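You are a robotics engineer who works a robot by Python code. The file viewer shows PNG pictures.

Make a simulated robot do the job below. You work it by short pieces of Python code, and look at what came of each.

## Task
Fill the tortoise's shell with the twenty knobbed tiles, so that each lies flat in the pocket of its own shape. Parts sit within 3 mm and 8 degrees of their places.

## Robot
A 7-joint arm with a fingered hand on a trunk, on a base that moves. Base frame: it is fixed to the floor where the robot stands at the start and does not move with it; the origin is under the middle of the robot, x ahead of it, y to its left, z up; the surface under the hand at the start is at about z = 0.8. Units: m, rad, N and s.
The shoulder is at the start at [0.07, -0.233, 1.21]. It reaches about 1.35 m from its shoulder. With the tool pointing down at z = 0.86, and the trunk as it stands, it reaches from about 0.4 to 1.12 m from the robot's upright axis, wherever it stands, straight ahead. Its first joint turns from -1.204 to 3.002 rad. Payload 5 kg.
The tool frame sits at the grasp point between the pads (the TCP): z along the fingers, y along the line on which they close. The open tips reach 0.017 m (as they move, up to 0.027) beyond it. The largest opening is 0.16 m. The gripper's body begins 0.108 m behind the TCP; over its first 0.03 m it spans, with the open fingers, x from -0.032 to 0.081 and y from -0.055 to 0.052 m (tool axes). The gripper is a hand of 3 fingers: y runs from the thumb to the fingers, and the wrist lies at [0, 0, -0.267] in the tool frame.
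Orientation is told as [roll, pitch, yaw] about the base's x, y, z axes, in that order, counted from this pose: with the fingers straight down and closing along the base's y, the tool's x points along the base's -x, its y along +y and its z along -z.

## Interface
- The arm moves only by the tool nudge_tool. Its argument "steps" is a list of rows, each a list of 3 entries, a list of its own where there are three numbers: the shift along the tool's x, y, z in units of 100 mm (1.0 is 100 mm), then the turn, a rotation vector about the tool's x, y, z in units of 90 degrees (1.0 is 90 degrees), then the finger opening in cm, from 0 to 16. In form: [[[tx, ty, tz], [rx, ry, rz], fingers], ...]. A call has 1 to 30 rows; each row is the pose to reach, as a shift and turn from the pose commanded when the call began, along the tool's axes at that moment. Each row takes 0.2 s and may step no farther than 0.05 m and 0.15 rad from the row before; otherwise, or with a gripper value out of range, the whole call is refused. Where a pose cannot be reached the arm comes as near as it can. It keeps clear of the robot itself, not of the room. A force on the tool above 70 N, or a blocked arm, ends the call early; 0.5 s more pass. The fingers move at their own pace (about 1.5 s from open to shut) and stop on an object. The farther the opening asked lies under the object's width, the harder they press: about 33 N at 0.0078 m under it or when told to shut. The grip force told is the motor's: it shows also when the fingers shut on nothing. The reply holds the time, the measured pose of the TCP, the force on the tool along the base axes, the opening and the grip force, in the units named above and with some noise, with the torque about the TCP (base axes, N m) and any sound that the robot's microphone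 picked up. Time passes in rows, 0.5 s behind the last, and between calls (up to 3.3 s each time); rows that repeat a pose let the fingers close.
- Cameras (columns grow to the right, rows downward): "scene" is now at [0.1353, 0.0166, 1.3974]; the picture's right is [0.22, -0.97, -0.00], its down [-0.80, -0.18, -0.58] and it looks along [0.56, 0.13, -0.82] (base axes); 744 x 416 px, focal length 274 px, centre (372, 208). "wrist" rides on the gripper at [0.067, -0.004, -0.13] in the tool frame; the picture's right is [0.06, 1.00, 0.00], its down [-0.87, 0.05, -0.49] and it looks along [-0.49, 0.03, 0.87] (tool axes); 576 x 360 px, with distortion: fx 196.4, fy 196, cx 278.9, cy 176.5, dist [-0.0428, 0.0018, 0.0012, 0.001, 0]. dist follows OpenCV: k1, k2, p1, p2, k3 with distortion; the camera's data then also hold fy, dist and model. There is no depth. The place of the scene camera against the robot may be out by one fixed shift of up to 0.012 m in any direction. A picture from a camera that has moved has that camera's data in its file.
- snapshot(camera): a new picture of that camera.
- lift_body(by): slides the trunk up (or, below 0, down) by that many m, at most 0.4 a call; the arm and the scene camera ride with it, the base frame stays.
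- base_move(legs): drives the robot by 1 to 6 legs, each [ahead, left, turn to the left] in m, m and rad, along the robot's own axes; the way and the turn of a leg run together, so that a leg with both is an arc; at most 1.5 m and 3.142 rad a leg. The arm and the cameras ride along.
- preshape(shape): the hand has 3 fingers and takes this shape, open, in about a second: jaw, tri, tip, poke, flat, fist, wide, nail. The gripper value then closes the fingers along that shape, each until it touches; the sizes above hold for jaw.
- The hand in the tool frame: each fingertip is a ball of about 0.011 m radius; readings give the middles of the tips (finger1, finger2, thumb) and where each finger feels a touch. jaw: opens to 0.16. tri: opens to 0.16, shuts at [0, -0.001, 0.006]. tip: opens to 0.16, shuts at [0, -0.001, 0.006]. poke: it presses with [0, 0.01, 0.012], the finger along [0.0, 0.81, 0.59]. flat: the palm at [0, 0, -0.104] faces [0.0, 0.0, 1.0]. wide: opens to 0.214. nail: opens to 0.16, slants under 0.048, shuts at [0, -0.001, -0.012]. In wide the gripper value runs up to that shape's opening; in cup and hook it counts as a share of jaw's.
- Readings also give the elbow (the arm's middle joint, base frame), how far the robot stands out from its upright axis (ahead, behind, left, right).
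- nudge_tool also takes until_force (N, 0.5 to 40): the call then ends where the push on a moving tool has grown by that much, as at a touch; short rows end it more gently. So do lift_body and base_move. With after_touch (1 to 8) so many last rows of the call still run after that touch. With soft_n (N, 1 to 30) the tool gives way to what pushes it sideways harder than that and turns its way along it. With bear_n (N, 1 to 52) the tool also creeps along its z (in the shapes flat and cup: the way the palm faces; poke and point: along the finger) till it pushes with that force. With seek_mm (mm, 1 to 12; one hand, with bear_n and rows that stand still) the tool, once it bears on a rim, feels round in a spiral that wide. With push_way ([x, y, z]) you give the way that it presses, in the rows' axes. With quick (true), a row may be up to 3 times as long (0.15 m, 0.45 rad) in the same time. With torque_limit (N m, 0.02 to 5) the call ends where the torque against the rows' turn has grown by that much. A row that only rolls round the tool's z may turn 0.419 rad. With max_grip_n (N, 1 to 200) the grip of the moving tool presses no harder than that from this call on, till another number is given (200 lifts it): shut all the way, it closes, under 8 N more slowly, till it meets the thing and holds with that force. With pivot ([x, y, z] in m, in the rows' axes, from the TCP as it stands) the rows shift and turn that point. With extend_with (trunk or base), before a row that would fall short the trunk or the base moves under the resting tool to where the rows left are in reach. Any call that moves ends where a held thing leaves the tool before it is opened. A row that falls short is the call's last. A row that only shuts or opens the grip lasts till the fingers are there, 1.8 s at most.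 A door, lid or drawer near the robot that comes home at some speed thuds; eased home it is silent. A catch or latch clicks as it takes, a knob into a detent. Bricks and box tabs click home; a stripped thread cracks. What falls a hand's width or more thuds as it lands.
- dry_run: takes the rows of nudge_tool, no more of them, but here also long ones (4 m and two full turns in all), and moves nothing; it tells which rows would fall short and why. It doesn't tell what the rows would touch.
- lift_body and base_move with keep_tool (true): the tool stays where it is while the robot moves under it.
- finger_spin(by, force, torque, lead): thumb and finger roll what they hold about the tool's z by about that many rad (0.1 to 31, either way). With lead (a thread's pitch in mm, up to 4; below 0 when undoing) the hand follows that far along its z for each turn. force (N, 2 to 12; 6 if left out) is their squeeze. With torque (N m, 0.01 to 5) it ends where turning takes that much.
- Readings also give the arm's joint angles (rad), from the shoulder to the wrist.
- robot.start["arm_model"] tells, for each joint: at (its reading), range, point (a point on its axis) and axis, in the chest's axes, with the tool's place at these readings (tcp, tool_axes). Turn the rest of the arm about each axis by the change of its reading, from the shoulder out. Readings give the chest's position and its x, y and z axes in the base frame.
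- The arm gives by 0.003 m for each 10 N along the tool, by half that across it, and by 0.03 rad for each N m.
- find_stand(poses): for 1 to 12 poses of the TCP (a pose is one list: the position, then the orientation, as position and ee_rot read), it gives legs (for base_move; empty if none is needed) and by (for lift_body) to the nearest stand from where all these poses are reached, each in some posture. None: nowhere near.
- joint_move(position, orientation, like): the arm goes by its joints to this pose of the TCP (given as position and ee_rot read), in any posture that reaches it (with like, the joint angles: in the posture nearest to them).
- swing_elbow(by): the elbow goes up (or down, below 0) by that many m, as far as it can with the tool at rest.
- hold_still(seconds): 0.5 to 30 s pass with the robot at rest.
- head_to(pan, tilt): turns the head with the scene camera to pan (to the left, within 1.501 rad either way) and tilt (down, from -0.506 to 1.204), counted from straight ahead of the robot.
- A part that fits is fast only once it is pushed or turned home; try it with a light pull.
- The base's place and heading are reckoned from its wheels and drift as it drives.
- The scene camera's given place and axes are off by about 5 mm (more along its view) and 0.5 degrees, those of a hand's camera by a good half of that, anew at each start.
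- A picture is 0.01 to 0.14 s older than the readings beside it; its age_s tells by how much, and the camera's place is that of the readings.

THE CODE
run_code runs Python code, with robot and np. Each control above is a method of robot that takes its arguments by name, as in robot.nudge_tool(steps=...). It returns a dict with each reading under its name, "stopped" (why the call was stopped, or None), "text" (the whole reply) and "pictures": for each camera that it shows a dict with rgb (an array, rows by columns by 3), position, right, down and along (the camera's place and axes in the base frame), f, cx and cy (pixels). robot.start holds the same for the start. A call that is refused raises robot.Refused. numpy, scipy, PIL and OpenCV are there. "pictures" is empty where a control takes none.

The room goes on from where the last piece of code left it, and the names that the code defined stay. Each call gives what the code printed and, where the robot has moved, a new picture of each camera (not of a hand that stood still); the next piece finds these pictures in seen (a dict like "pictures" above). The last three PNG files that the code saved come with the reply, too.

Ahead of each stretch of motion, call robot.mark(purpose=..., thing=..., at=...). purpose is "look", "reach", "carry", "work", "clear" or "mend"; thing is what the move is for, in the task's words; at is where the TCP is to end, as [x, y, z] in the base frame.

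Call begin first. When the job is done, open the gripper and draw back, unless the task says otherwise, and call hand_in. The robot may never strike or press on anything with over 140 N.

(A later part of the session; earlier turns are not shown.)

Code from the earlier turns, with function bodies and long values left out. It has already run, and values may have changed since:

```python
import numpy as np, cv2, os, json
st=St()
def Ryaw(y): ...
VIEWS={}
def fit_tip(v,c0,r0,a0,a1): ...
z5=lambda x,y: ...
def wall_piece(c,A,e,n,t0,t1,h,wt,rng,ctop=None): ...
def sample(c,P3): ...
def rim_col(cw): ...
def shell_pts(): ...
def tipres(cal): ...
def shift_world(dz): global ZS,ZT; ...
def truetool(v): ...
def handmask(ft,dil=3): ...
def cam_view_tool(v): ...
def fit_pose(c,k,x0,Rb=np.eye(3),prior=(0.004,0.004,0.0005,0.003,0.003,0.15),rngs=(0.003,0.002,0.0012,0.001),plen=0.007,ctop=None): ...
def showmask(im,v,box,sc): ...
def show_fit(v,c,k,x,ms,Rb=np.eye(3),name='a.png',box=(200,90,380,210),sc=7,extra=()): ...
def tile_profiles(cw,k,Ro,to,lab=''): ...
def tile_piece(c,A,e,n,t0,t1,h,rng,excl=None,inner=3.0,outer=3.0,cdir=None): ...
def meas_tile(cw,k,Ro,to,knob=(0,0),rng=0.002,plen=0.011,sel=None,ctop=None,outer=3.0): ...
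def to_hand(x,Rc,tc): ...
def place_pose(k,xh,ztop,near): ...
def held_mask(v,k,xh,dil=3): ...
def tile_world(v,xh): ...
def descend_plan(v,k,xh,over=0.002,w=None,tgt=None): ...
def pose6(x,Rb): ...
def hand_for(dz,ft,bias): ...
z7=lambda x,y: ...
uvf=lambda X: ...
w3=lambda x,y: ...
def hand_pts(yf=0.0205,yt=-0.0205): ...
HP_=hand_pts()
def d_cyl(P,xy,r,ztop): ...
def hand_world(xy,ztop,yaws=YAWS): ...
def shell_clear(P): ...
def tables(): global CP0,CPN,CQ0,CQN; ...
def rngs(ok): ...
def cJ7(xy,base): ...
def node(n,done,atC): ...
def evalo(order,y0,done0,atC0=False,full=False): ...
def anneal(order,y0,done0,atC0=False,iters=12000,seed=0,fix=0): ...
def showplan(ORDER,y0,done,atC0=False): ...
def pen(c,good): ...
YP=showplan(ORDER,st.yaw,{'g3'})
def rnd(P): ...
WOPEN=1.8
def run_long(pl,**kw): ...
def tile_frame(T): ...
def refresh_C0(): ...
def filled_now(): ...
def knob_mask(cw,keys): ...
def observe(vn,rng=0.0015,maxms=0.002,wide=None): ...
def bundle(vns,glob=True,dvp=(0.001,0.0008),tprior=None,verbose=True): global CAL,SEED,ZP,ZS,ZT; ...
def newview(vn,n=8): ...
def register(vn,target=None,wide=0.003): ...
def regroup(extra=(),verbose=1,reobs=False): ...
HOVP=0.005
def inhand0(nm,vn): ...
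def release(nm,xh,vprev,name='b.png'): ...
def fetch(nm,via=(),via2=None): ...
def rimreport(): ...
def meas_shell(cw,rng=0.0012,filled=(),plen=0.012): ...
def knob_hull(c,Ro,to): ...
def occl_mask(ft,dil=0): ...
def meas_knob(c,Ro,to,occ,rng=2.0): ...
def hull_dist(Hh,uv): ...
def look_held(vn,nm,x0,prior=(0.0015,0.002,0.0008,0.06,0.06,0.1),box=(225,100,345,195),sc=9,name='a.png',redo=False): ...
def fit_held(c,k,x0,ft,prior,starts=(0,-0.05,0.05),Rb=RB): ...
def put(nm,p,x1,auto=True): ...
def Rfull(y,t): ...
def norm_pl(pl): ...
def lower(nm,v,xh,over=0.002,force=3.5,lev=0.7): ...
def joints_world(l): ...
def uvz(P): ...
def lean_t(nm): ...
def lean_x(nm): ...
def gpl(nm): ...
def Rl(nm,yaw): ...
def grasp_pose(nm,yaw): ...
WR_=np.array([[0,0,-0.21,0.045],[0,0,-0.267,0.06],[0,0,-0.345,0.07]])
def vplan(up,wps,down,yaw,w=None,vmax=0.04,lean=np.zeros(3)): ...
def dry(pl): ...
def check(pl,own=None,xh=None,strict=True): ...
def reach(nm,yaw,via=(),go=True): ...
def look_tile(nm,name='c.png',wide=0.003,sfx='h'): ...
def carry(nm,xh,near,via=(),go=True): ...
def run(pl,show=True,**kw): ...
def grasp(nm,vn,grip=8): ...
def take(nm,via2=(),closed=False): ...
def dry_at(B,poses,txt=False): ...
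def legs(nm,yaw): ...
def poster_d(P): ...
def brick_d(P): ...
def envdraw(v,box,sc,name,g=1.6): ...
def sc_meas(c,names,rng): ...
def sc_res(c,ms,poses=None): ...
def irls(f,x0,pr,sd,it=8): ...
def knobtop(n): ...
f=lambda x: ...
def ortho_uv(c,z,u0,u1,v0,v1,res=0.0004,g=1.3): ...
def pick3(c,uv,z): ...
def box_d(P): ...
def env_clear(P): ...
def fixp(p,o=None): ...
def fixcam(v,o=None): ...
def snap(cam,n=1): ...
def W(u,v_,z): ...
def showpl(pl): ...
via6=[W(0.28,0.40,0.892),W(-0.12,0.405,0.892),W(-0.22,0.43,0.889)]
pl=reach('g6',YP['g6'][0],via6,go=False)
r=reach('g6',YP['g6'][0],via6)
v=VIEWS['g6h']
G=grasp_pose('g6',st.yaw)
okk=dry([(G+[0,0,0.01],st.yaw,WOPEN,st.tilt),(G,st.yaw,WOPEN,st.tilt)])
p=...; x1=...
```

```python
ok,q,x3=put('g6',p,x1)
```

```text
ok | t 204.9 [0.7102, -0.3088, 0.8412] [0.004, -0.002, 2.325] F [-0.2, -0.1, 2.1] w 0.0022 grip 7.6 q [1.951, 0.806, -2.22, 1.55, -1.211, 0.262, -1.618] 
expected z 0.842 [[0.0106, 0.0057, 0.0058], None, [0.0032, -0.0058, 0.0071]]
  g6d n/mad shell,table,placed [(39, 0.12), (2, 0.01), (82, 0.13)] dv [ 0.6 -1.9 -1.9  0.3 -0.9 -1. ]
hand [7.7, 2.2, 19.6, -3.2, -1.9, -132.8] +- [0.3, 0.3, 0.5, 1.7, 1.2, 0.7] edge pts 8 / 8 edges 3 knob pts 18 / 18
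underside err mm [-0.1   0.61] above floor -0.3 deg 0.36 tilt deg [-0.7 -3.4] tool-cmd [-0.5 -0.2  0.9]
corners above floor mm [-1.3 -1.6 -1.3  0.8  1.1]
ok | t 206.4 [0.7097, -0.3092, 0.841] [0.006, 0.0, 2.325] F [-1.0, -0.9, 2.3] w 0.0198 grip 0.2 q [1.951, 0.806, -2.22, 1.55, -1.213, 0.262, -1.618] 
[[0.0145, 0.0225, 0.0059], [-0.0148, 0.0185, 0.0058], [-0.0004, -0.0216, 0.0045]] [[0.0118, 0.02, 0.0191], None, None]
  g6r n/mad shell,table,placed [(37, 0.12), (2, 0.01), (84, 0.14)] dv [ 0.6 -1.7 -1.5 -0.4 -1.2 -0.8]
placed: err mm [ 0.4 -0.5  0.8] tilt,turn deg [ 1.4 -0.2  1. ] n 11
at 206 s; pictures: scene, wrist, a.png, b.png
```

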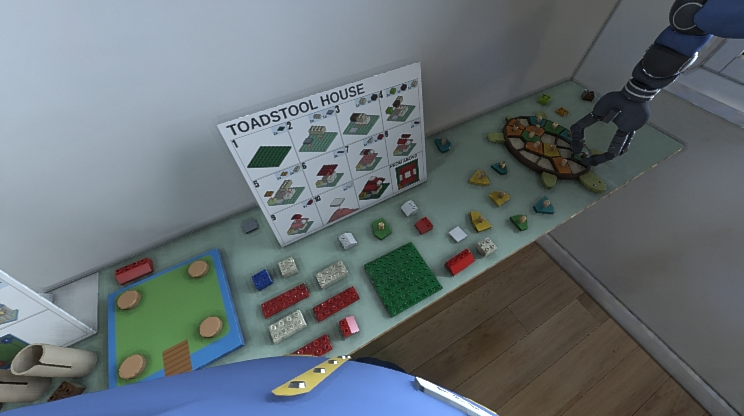

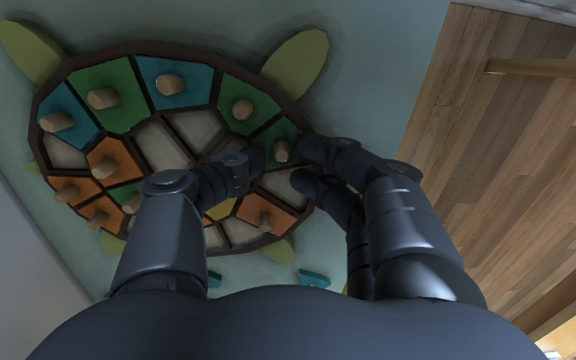

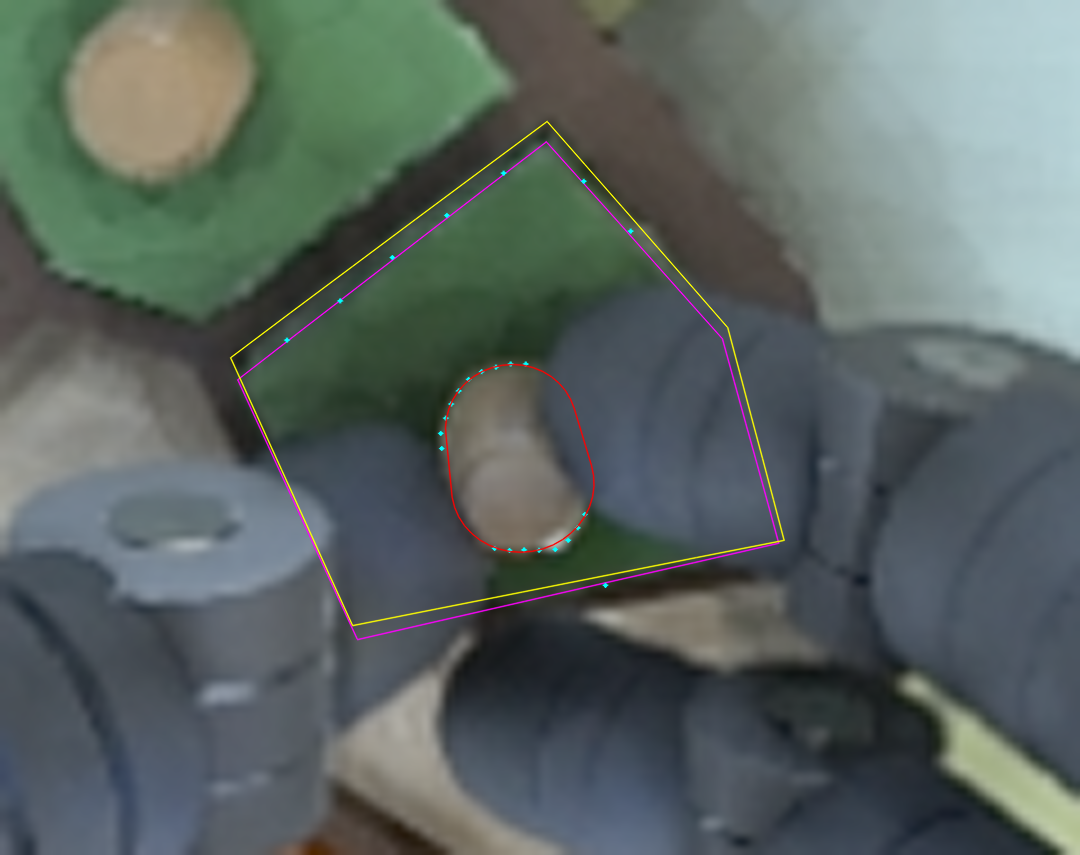

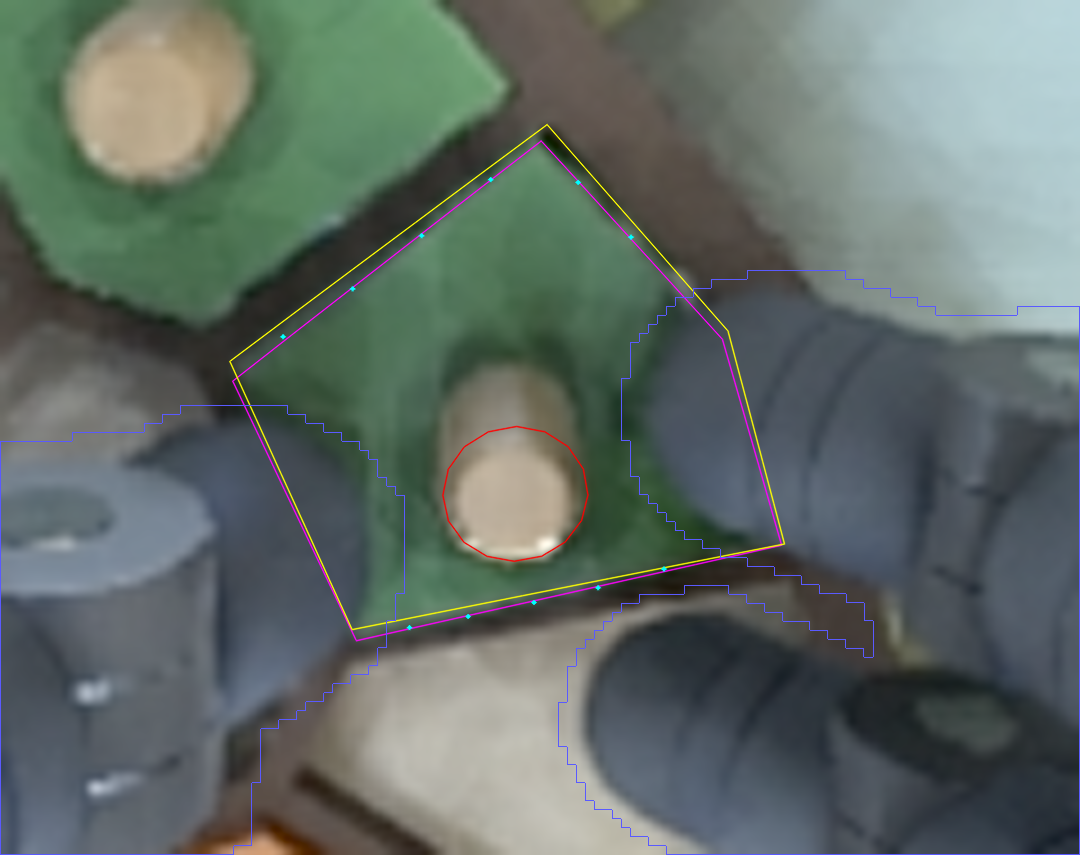

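```python
p,x1=fetch('y3')
```

```text
clearance: room 39.4 mm at row 15, wrist 209.5 at 15, knobs 20.9 mm at (0, 'g5')
ok | t 209.8 [0.4297, -0.0324, 0.8556] [0.01, -0.007, 2.614] F [-0.6, 0.0, -0.6] w 0.0178 grip 0.1 q [1.97, 0.661, -2.07, 2.323, -1.192, 0.073, -1.018] 
  y3h n/mad shell,table,placed [None, (25, 0.13), None] dv [-0.4 -0.4 -0.2  0.2 -0.1 -0.7]
way to the grasp [  1.2   0.2 -26.8] tool-cmd [-0.9 -0.6  0.8] n 10 edges 4 rms 0.17 z sd 0.36
grasp shift [  1.2   0.2 -26.3]
ok | t 212.0 [0.4306, -0.0323, 0.8279] [0.011, -0.005, 2.614] F [-0.2, -0.2, -0.1] w 0.0023 grip 8.2 q [1.925, 0.656, -2.084, 2.309, -1.18, 0.023, -1.03] 
[[0.0157, 0.0132, 0.0063], [-0.015, 0.0092, 0.0057], [0.0005, -0.0147, 0.0045]] [[0.0091, 0.0068, 0.007], None, [0.0046, -0.0052, 0.005]]
grip 7.2 [-0.01, -0.23, 0.16] [[0.0157, 0.0132, 0.0063], [-0.0145, 0.0049, 0.0036], [-0.0002, -0.0124, 0.0054]] [[0.0106, 0.007, 0.0071], None, [0.004, -0.0036, 0.0048]]
gripped [6.7, 2.5, 20.6, -0.4, 0.1, -169.8] turned 5.3
clearance: room 27.6 mm at row 0, wrist 167.1 at 12, knobs 16.7 mm at (13, 'o5')
ok | t 215.5 [0.6868, -0.1676, 0.8512] [0.008, -0.003, 2.929] F [0.5, 0.3, 0.0] w 0.0008 grip 7.4 q [1.96, 0.677, -2.189, 1.698, -1.178, 0.246, -1.953] 
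[[0.0157, 0.0132, 0.0063], [-0.0145, 0.0049, 0.0036], [-0.0002, -0.0124, 0.0054]] [[0.0113, 0.0059, 0.0065], None, [0.0037, -0.0042, 0.0059]]
  y3p n/mad shell,table,placed [(21, 0.08), (24, 0.09), (62, 0.14)] dv [-1.3  1.6  0.2  0.2 -0.2 -0.9]
hand [6.9, 2.1, 20.0, -3.5, -0.9, -168.8] +- [0.3, 0.2, 0.4, 1.0, 1.5, 0.6] edge pts 10 / 10 edges 4 knob pts 16 / 16
underside err mm [-0.43  2.53] above floor 7.9 deg -0.88 tilt deg [ 0.3 -3.2] tool-cmd [-0.2  0.6 -2. ]
at 216 s; pictures: scene, wrist, c.png, a.png
```

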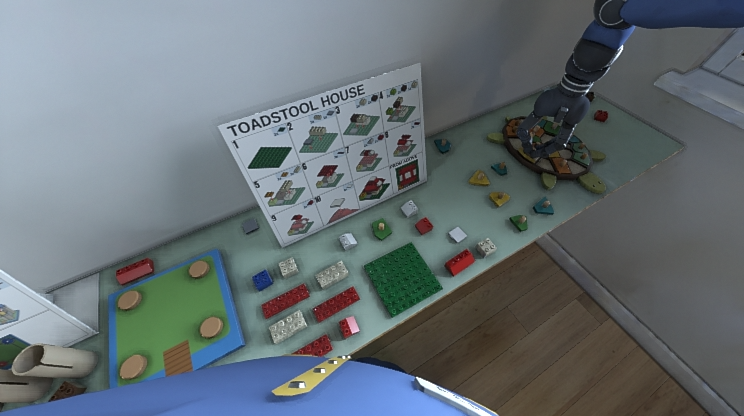

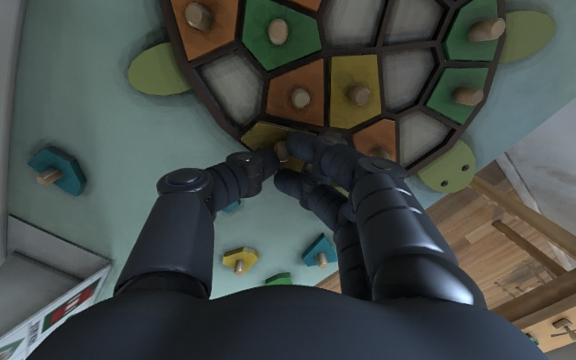

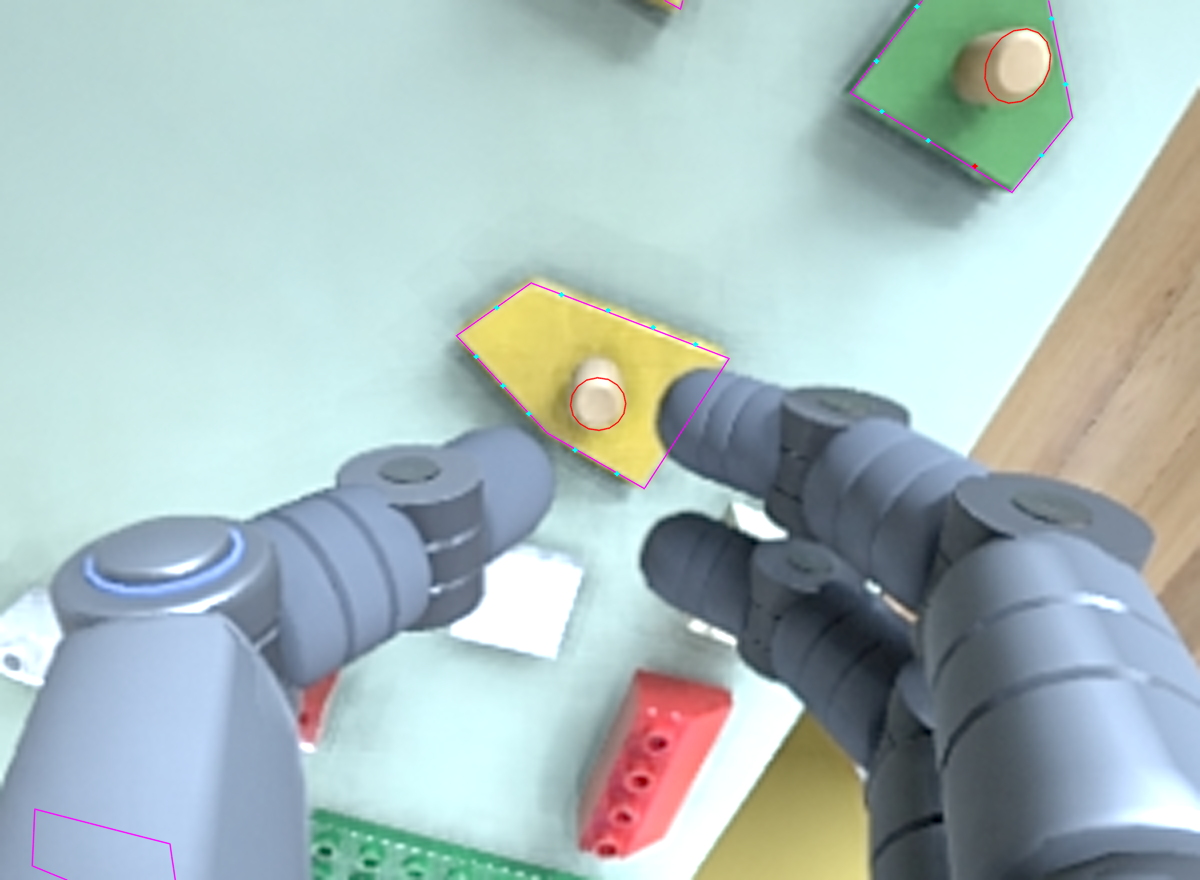

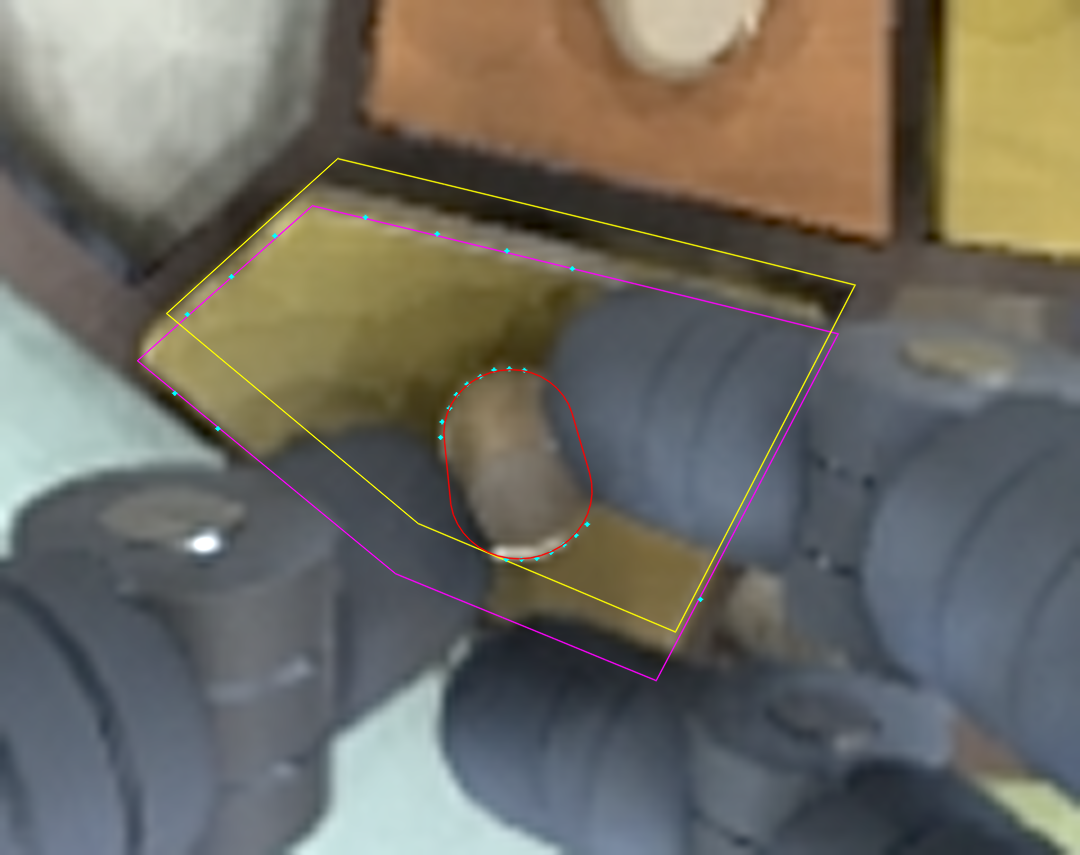

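```python
HOVP+=0.0012;print(HOVP);ok,q,x3=put('y3',p,x1)
```

```text
0.0062
ok | t 218.1 [0.688, -0.1692, 0.8414] [0.044, 0.005, 2.943] F [0.0, 0.4, 2.8] w 0.0008 grip 7.9 q [1.951, 0.654, -2.199, 1.693, -1.19, 0.225, -1.957] 
expected z 0.842 [[0.0108, 0.0057, 0.0076], None, [0.0031, -0.005, 0.0073]]
  y3d n/mad shell,table,placed [(23, 0.06), (25, 0.04), (55, 0.11)] dv [-0.4  0.5  0.1 -0.3  0.7 -0.6]
hand [6.9, 2.0, 20.0, -2.6, -2.7, -170.1] +- [0.3, 0.3, 0.5, 1.0, 1.5, 0.6] edge pts 10 / 10 edges 4 knob pts 16 / 16
underside err mm [-0.54  0.2 ] above floor 0.0 deg -1.5 tilt deg [ 2.3 -0.6] tool-cmd [0.3 0.2 2.2]
corners above floor mm [-0.2  0.7  1.1 -0.4 -0.8]
ok | t 219.6 [0.6872, -0.1682, 0.8422] [0.041, 0.001, 2.944] F [1.4, 1.4, 1.5] w 0.022 grip 8.0 q [1.951, 0.656, -2.199, 1.693, -1.189, 0.225, -1.957] 
[[0.015, 0.0178, 0.0057], [-0.0154, 0.0173, 0.0046], [0.0004, -0.0222, 0.0038]] [None, None, [0.0066, -0.0246, 0.0186]]
  y3r n/mad shell,table,placed [(22, 0.05), (27, 0.08), (56, 0.09)] dv [-0.9 -0.1 -0.4  1.1 -0.6 -1.8]
placed: err mm [ 0.   0.5 -0.3] tilt,turn deg [-0.7  0.3 -0.3] n 9
at 220 s; pictures: scene, wrist, a.png, b.png
```

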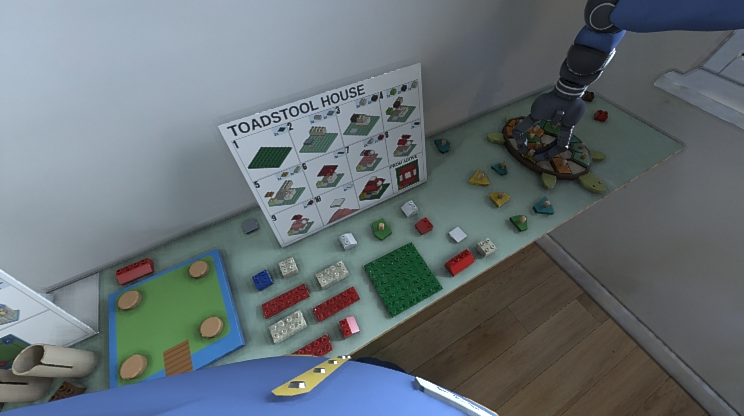

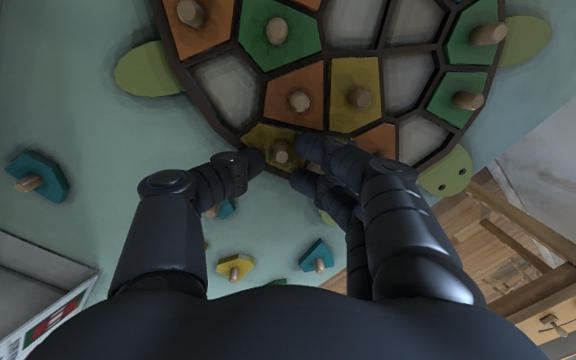

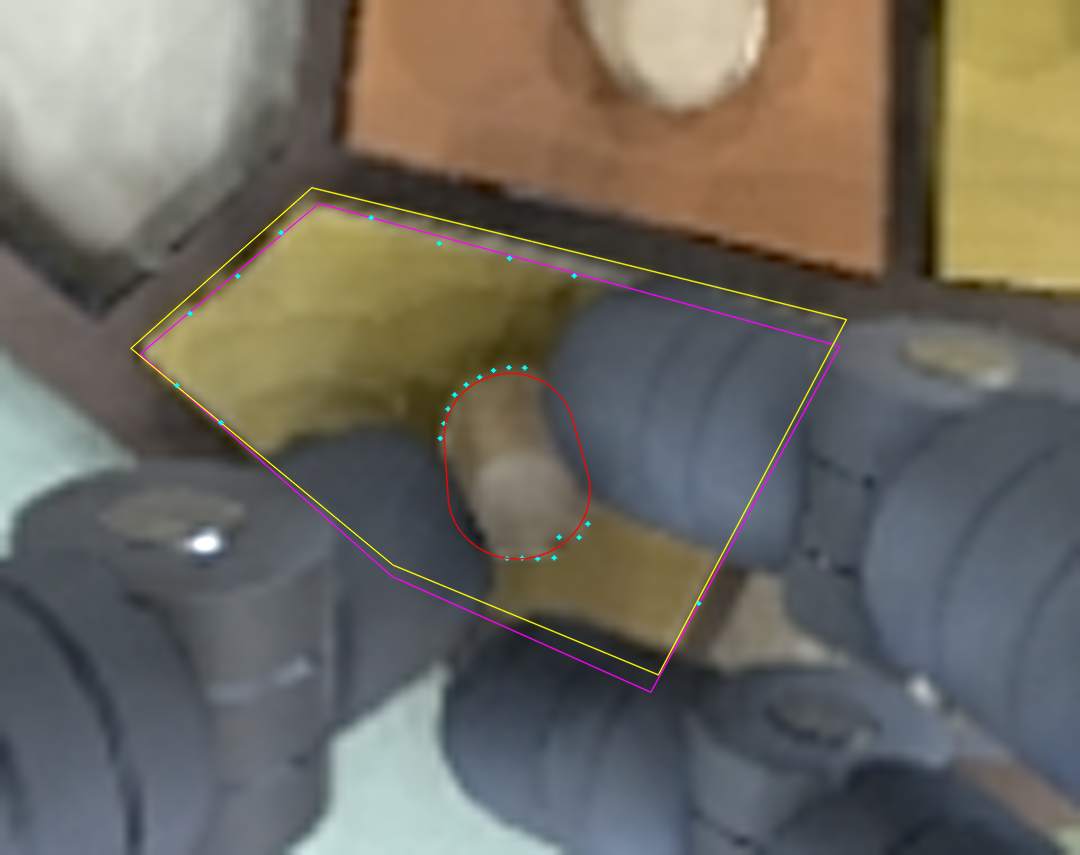

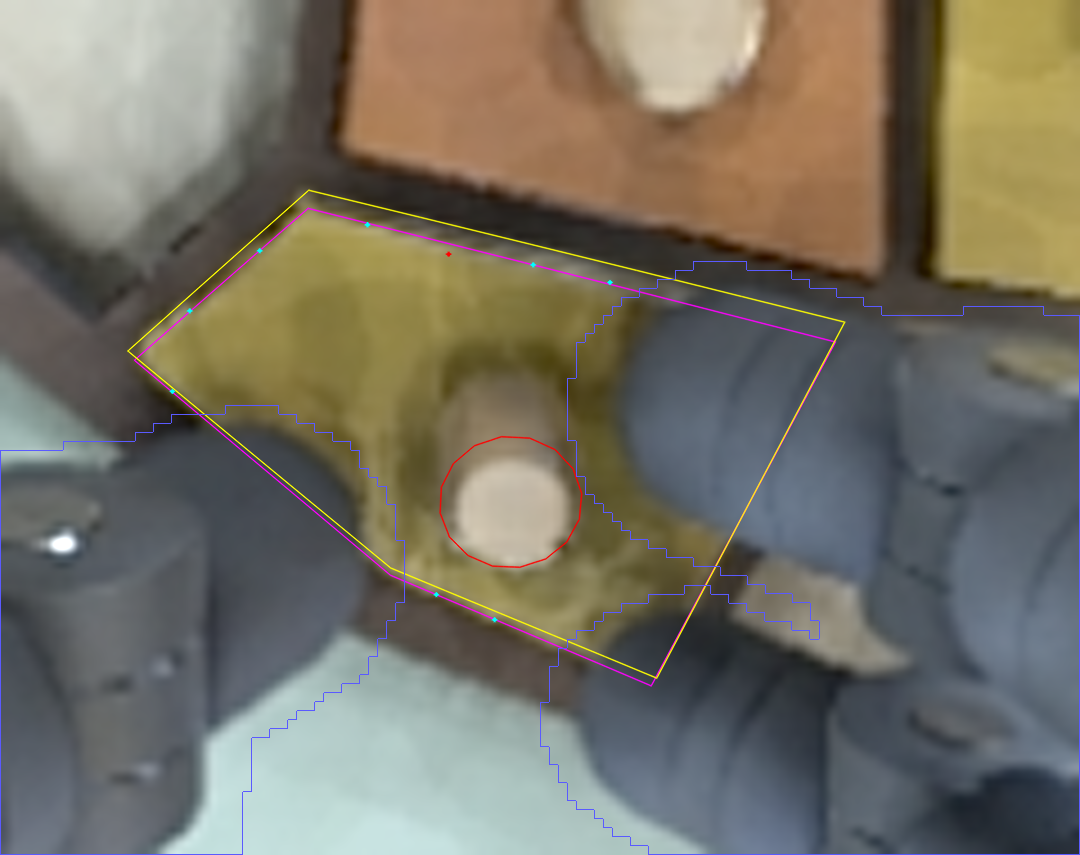

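```python
p,x1=fetch('t4')
```

```text
clearance: room 163.3 mm at row 0, wrist 159.6 at 0, knobs 15.2 mm at (0, 'o5')
ok | t 222.1 [0.5181, -0.1982, 0.8541] [0.0, -0.009, -2.969] F [0.2, 1.1, -0.1] w 0.0172 grip 0.1 q [2.084, 0.894, -2.257, 2.122, -1.187, 0.129, -2.171] 
  t4h n/mad shell,table,placed [None, (25, 0.08), None] dv [-0.4 -0.4 -0.5  0.9 -1.2  0. ]
way to the grasp [  0.9  -0.4 -25.7] tool-cmd [-1.3  0.2 -0.2] n 7 edges 3 rms 0.03 z sd 0.31
grasp shift [  0.9  -0.4 -25.6]
ok | t 224.3 [0.5172, -0.1986, 0.828] [-0.001, -0.009, -2.969] F [-0.4, -0.2, -0.2] w 0.0015 grip 7.4 q [1.998, 0.911, -2.201, 2.108, -1.206, 0.08, -2.185] 
[[0.0161, 0.0134, 0.0071], [-0.0152, 0.0077, 0.0051], [0.0004, -0.0123, 0.0051]] [[0.0105, 0.0073, 0.007], None, [0.0047, -0.0036, 0.0069]]
grip 7.9 [0.14, 0.44, 0.58] [[0.015, 0.0151, 0.0068], [-0.015, 0.0061, 0.0038], [0.0002, -0.0114, 0.0047]] [[0.0109, 0.0084, 0.0068], None, [0.0036, -0.0034, 0.0062]]
gripped [7.3, 3.4, 20.4, -0.3, -0.2, -57.4] turned 5.2
clearance: room 177.7 mm at row 0, wrist 203.5 at 20, knobs 11.7 mm at (21, 'y3')
ok | t 229.7 [0.6776, -0.2106, 0.8533] [0.001, 0.003, 0.968] F [-1.4, -0.4, -0.4] w 0.0 grip 8.3 q [1.913, 0.77, -2.1, 1.698, -1.262, 0.201, -0.073] 
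[[0.015, 0.0142, 0.0067], [-0.0149, 0.0049, 0.0035], [0.0002, -0.0114, 0.0047]] [[0.0098, 0.0076, 0.0072], None, [0.0045, -0.004, 0.0069]]
  t4p n/mad shell,table,placed [(41, 0.2), (14, 0.11), (73, 0.1)] dv [-2.4 -1.6 -0.5 -1.8 -0.  -0.7]
hand [7.9, 2.9, 20.1, -0.8, -0.3, -56.6] +- [0.3, 0.3, 0.5, 1.8, 1.0, 0.4] edge pts 12 / 12 edges 3 knob pts 17 / 17
underside err mm [ 3.   -1.96] above floor 10.3 deg -0.98 tilt deg [-0.5  0.4] tool-cmd [ 2.1 -1.2 -0.8]
at 230 s; pictures: scene, wrist, c.png, a.png
```

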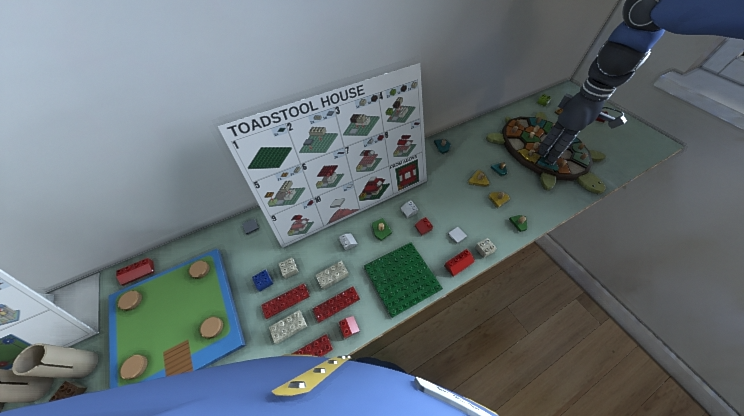

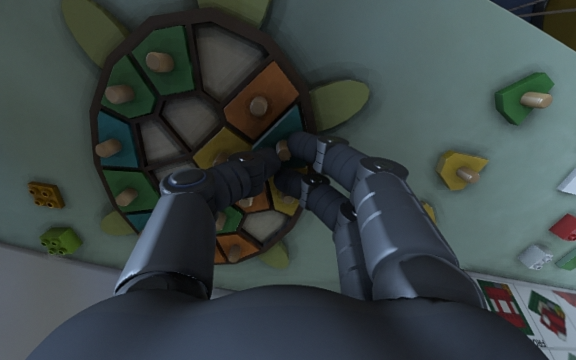

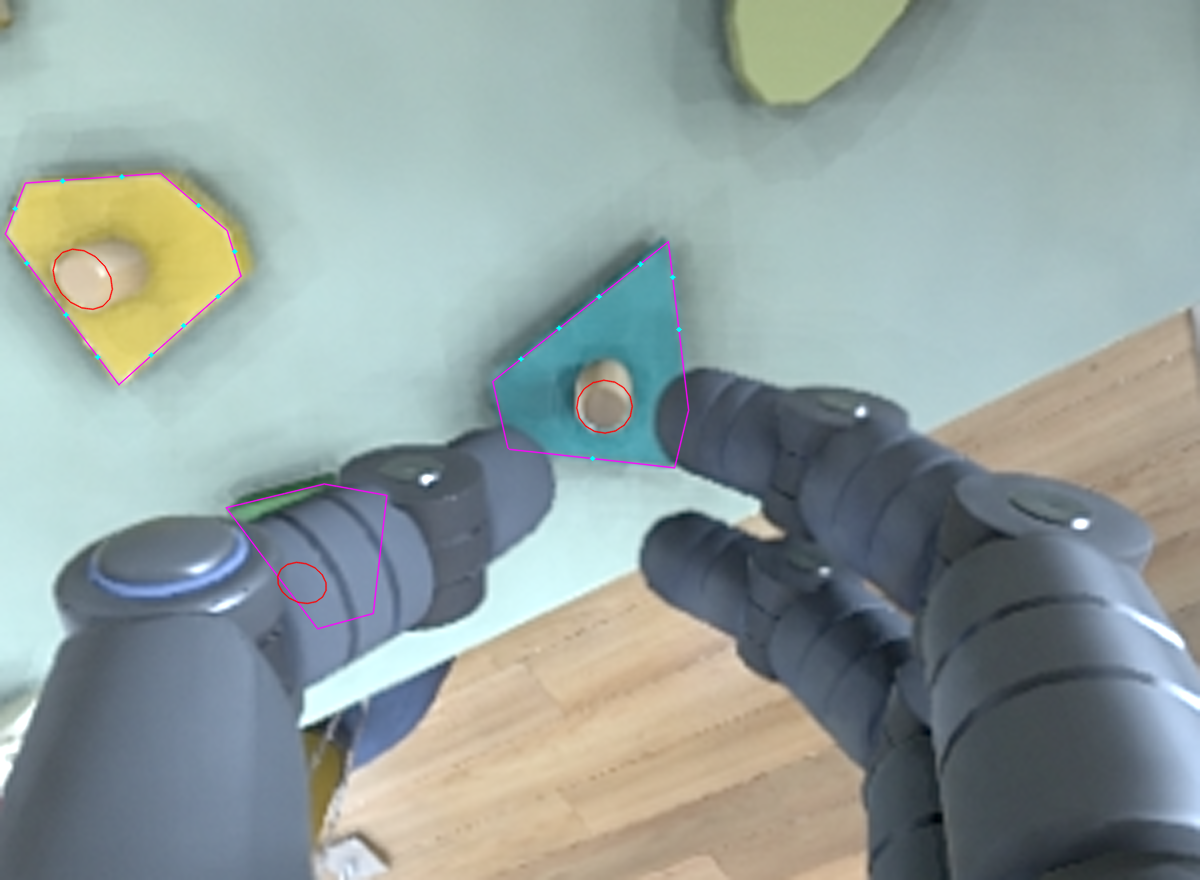

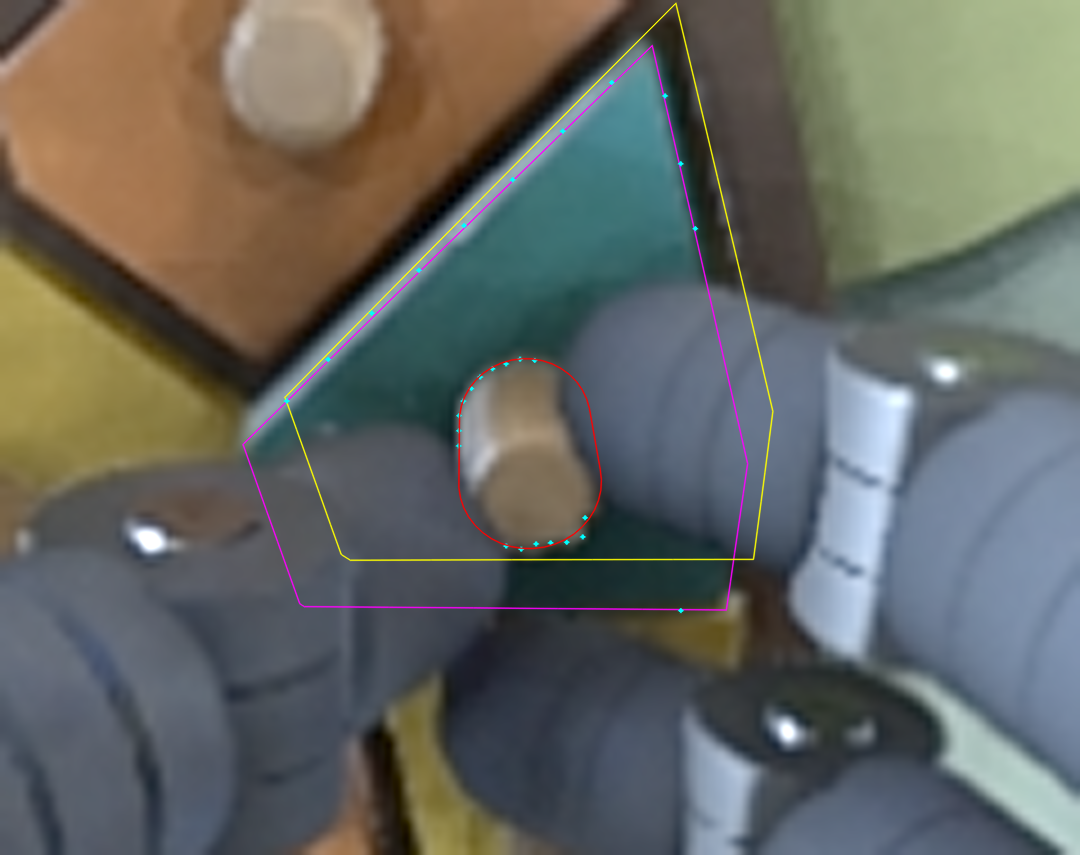

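```python
ok,q,x3=put('t4',p,x1)
```

```text
stopped in row 10: the force on the tool | t 232.8 [0.6759, -0.2083, 0.843] [0.003, 0.003, 0.985] F [0.0, -1.0, 0.4] w 0.0 grip 8.2 q [1.899, 0.771, -2.098, 1.703, -1.255, 0.19, -0.082] 
expected z 0.8422 [[0.0105, 0.0074, 0.0069], None, [0.0059, -0.0037, 0.0059]]
  t4d n/mad shell,table,placed [(41, 0.14), (14, 0.13), (68, 0.09)] dv [-2.5 -1.7 -0.2 -0.6  0.2  0.3]
hand [7.7, 2.6, 19.7, 1.7, 0.6, -56.2] +- [0.3, 0.3, 0.5, 1.7, 1.2, 0.4] edge pts 12 / 12 edges 3 knob pts 17 / 17
underside err mm [-0.83  0.16] above floor 0.6 deg 0.21 tilt deg [ 2.3 -0.3] tool-cmd [ 0.6 -0.5 -0.6]
corners above floor mm [ 1.   1.3  1.5 -0.5 -0.5 -0.5]
ok | t 234.2 [0.6759, -0.2082, 0.8429] [0.003, 0.003, 0.985] F [0.6, 0.0, -0.5] w 0.019 grip 0.1 q [1.899, 0.771, -2.098, 1.705, -1.253, 0.19, -0.082] 
[[0.0146, 0.0199, 0.006], [-0.0151, 0.0186, 0.0065], [-0.0004, -0.0215, 0.0052]] None
  t4r n/mad shell,table,placed [(40, 0.16), (14, 0.16), (77, 0.07)] dv [-3.  -1.5  0.2 -0.3  0.3  0.2]
placed: err mm [-1.1 -1.6  3. ] tilt,turn deg [ 2.  -1.3 -1. ] n 11
at 234 s; pictures: scene, wrist, a.png, b.png
```

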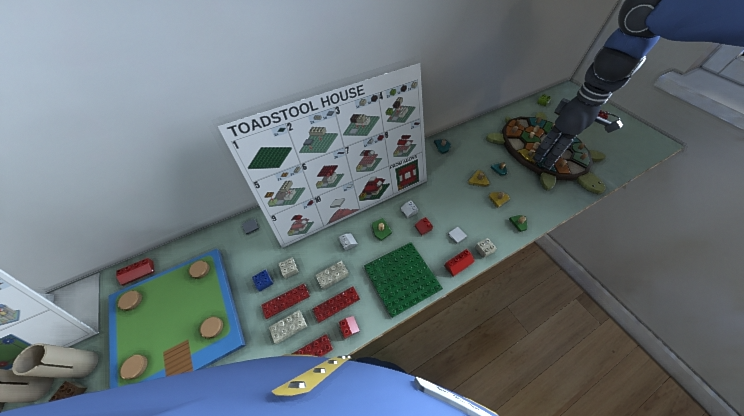

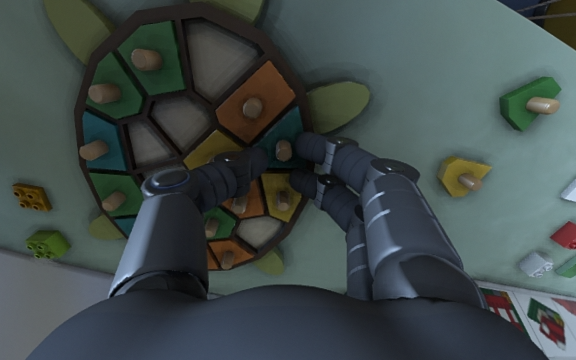

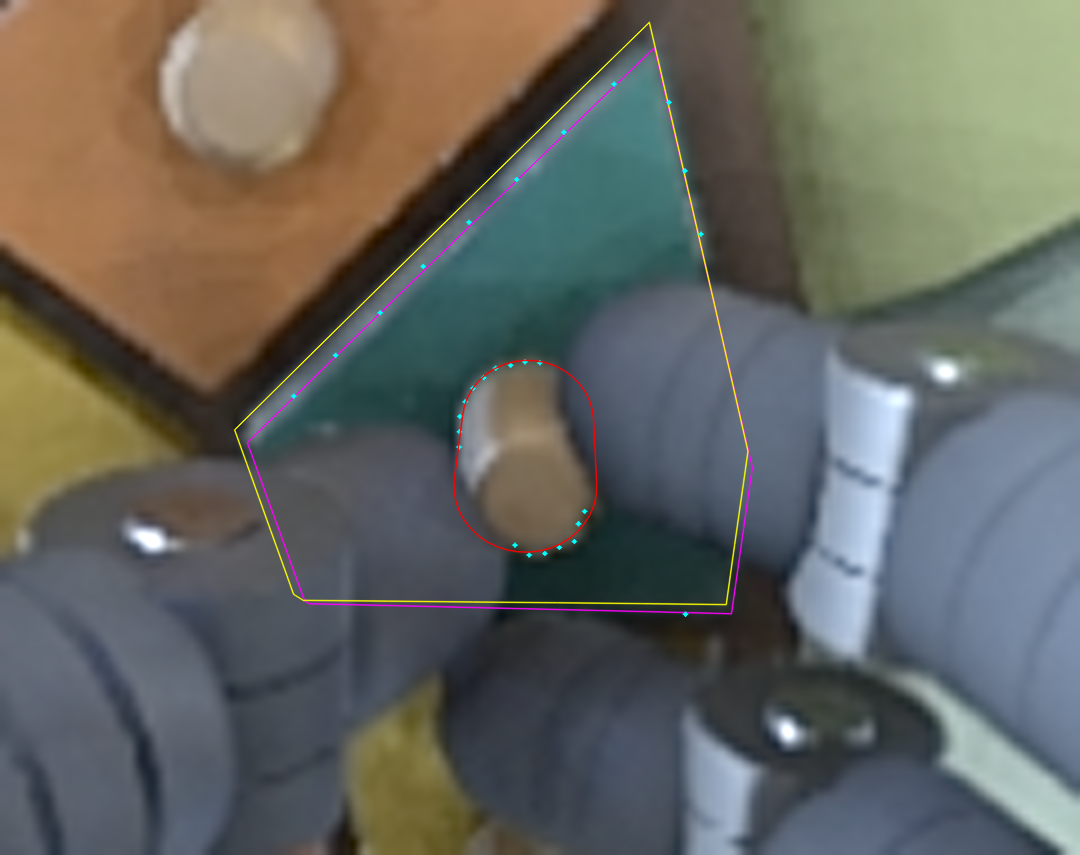

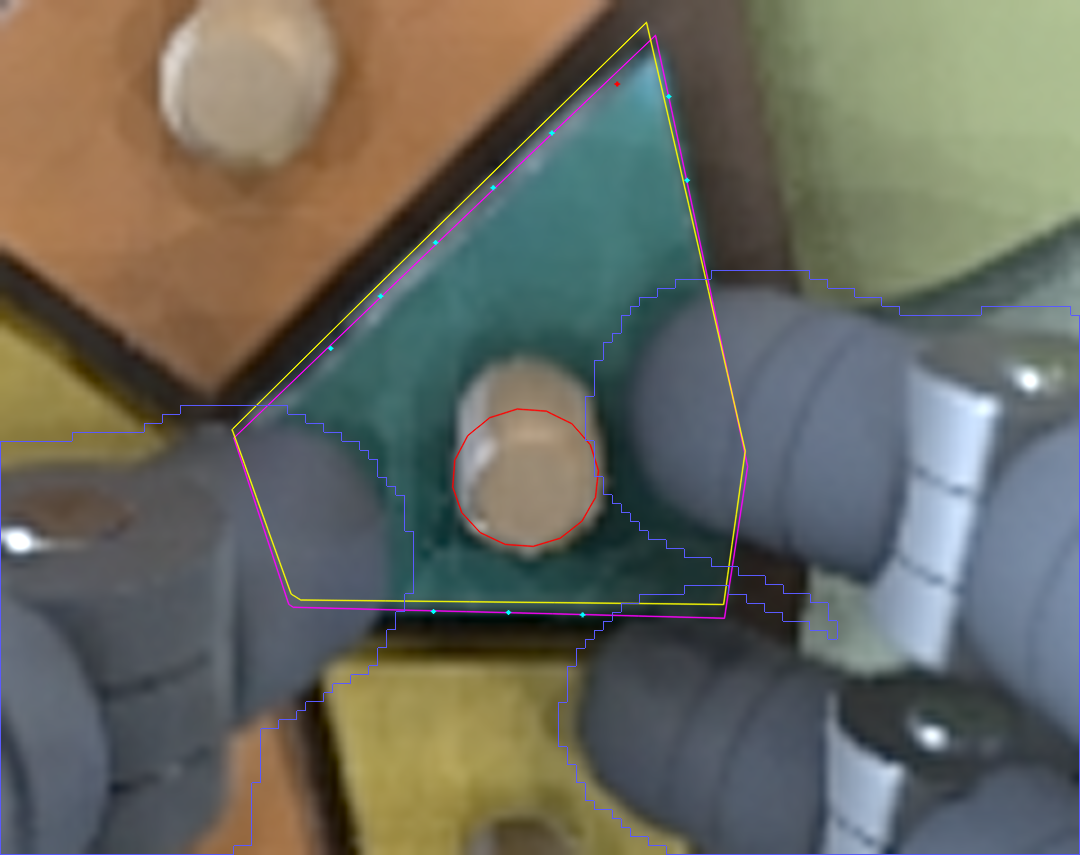

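```python
p,x1=fetch('y2')
```

```text
clearance: room 112.5 mm at row 10, wrist 203.9 at 0, knobs 9.9 mm at (0, 'y3')
ok | t 236.6 [0.53, -0.0802, 0.8554] [0.003, 0.009, 1.05] F [-1.1, 0.4, 0.5] w 0.0187 grip 0.0 q [1.958, 0.714, -2.084, 2.105, -1.222, 0.126, 0.288] 
  y2h n/mad shell,table,placed [(9, 0.24), (31, 0.08), (44, 0.13)] dv [-0.9 -0.5 -0.5 -1.3 -0.6 -0.6]
way to the grasp [  0.7   0.9 -26.7] tool-cmd [-0.6 -0.3  0.6] n 9 edges 5 rms 0.13 z sd 0.2
grasp shift [  0.7   0.9 -26.3]
ok | t 238.8 [0.5327, -0.0801, 0.8285] [0.003, 0.009, 1.05] F [-0.2, -0.5, 0.8] w 0.0018 grip 7.5 q [1.918, 0.709, -2.091, 2.091, -1.204, 0.087, 0.281] 
[[0.0143, 0.0139, 0.007], [-0.0152, 0.0073, 0.006], [-0.0003, -0.0132, 0.005]] [[0.0113, 0.0053, 0.0069], None, [0.0052, -0.0045, 0.0048]]
grip 8.0 [-0.13, 0.19, 0.16] [[0.0143, 0.0139, 0.007], [-0.0152, 0.0046, 0.0044], [0.0004, -0.0123, 0.0032]] [[0.0105, 0.007, 0.006], None, [0.0052, -0.0055, 0.0052]]
gripped [7.8, 1.4, 20.4, -0.1, -0.1, 71.6] turned 2.9
clearance: room 103.9 mm at row 0, wrist 200.4 at 0, knobs 11.8 mm at (21, 'g5')
ok | t 244.1 [0.732, -0.2805, 0.8529] [-0.009, -0.002, -1.288] F [-0.2, 0.2, 0.6] w 0.0017 grip 8.5 q [1.873, 0.777, -2.08, 1.494, -1.3, 0.23, 1.981] 
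[[0.0143, 0.0139, 0.007], [-0.0152, 0.0046, 0.0044], [0.0004, -0.0123, 0.0032]] [[0.0116, 0.0063, 0.0065], None, [0.0043, -0.0052, 0.0059]]
  y2p n/mad shell,table,placed [(26, 0.11), None, (86, 0.07)] dv [-0.2 -0.2 -0.4  0.7 -0.1  0.9]
hand [8.1, 2.2, 20.2, -4.4, 0.0, 71.1] +- [0.3, 0.3, 0.5, 1.4, 1.6, 0.5] edge pts 9 / 9 edges 4 knob pts 16 / 16
underside err mm [-1.91  0.25] above floor 9.5 deg -2.54 tilt deg [4.5 1.4] tool-cmd [-0.7  0.8 -1.4]
at 245 s; pictures: scene, wrist, c.png, a.png
```

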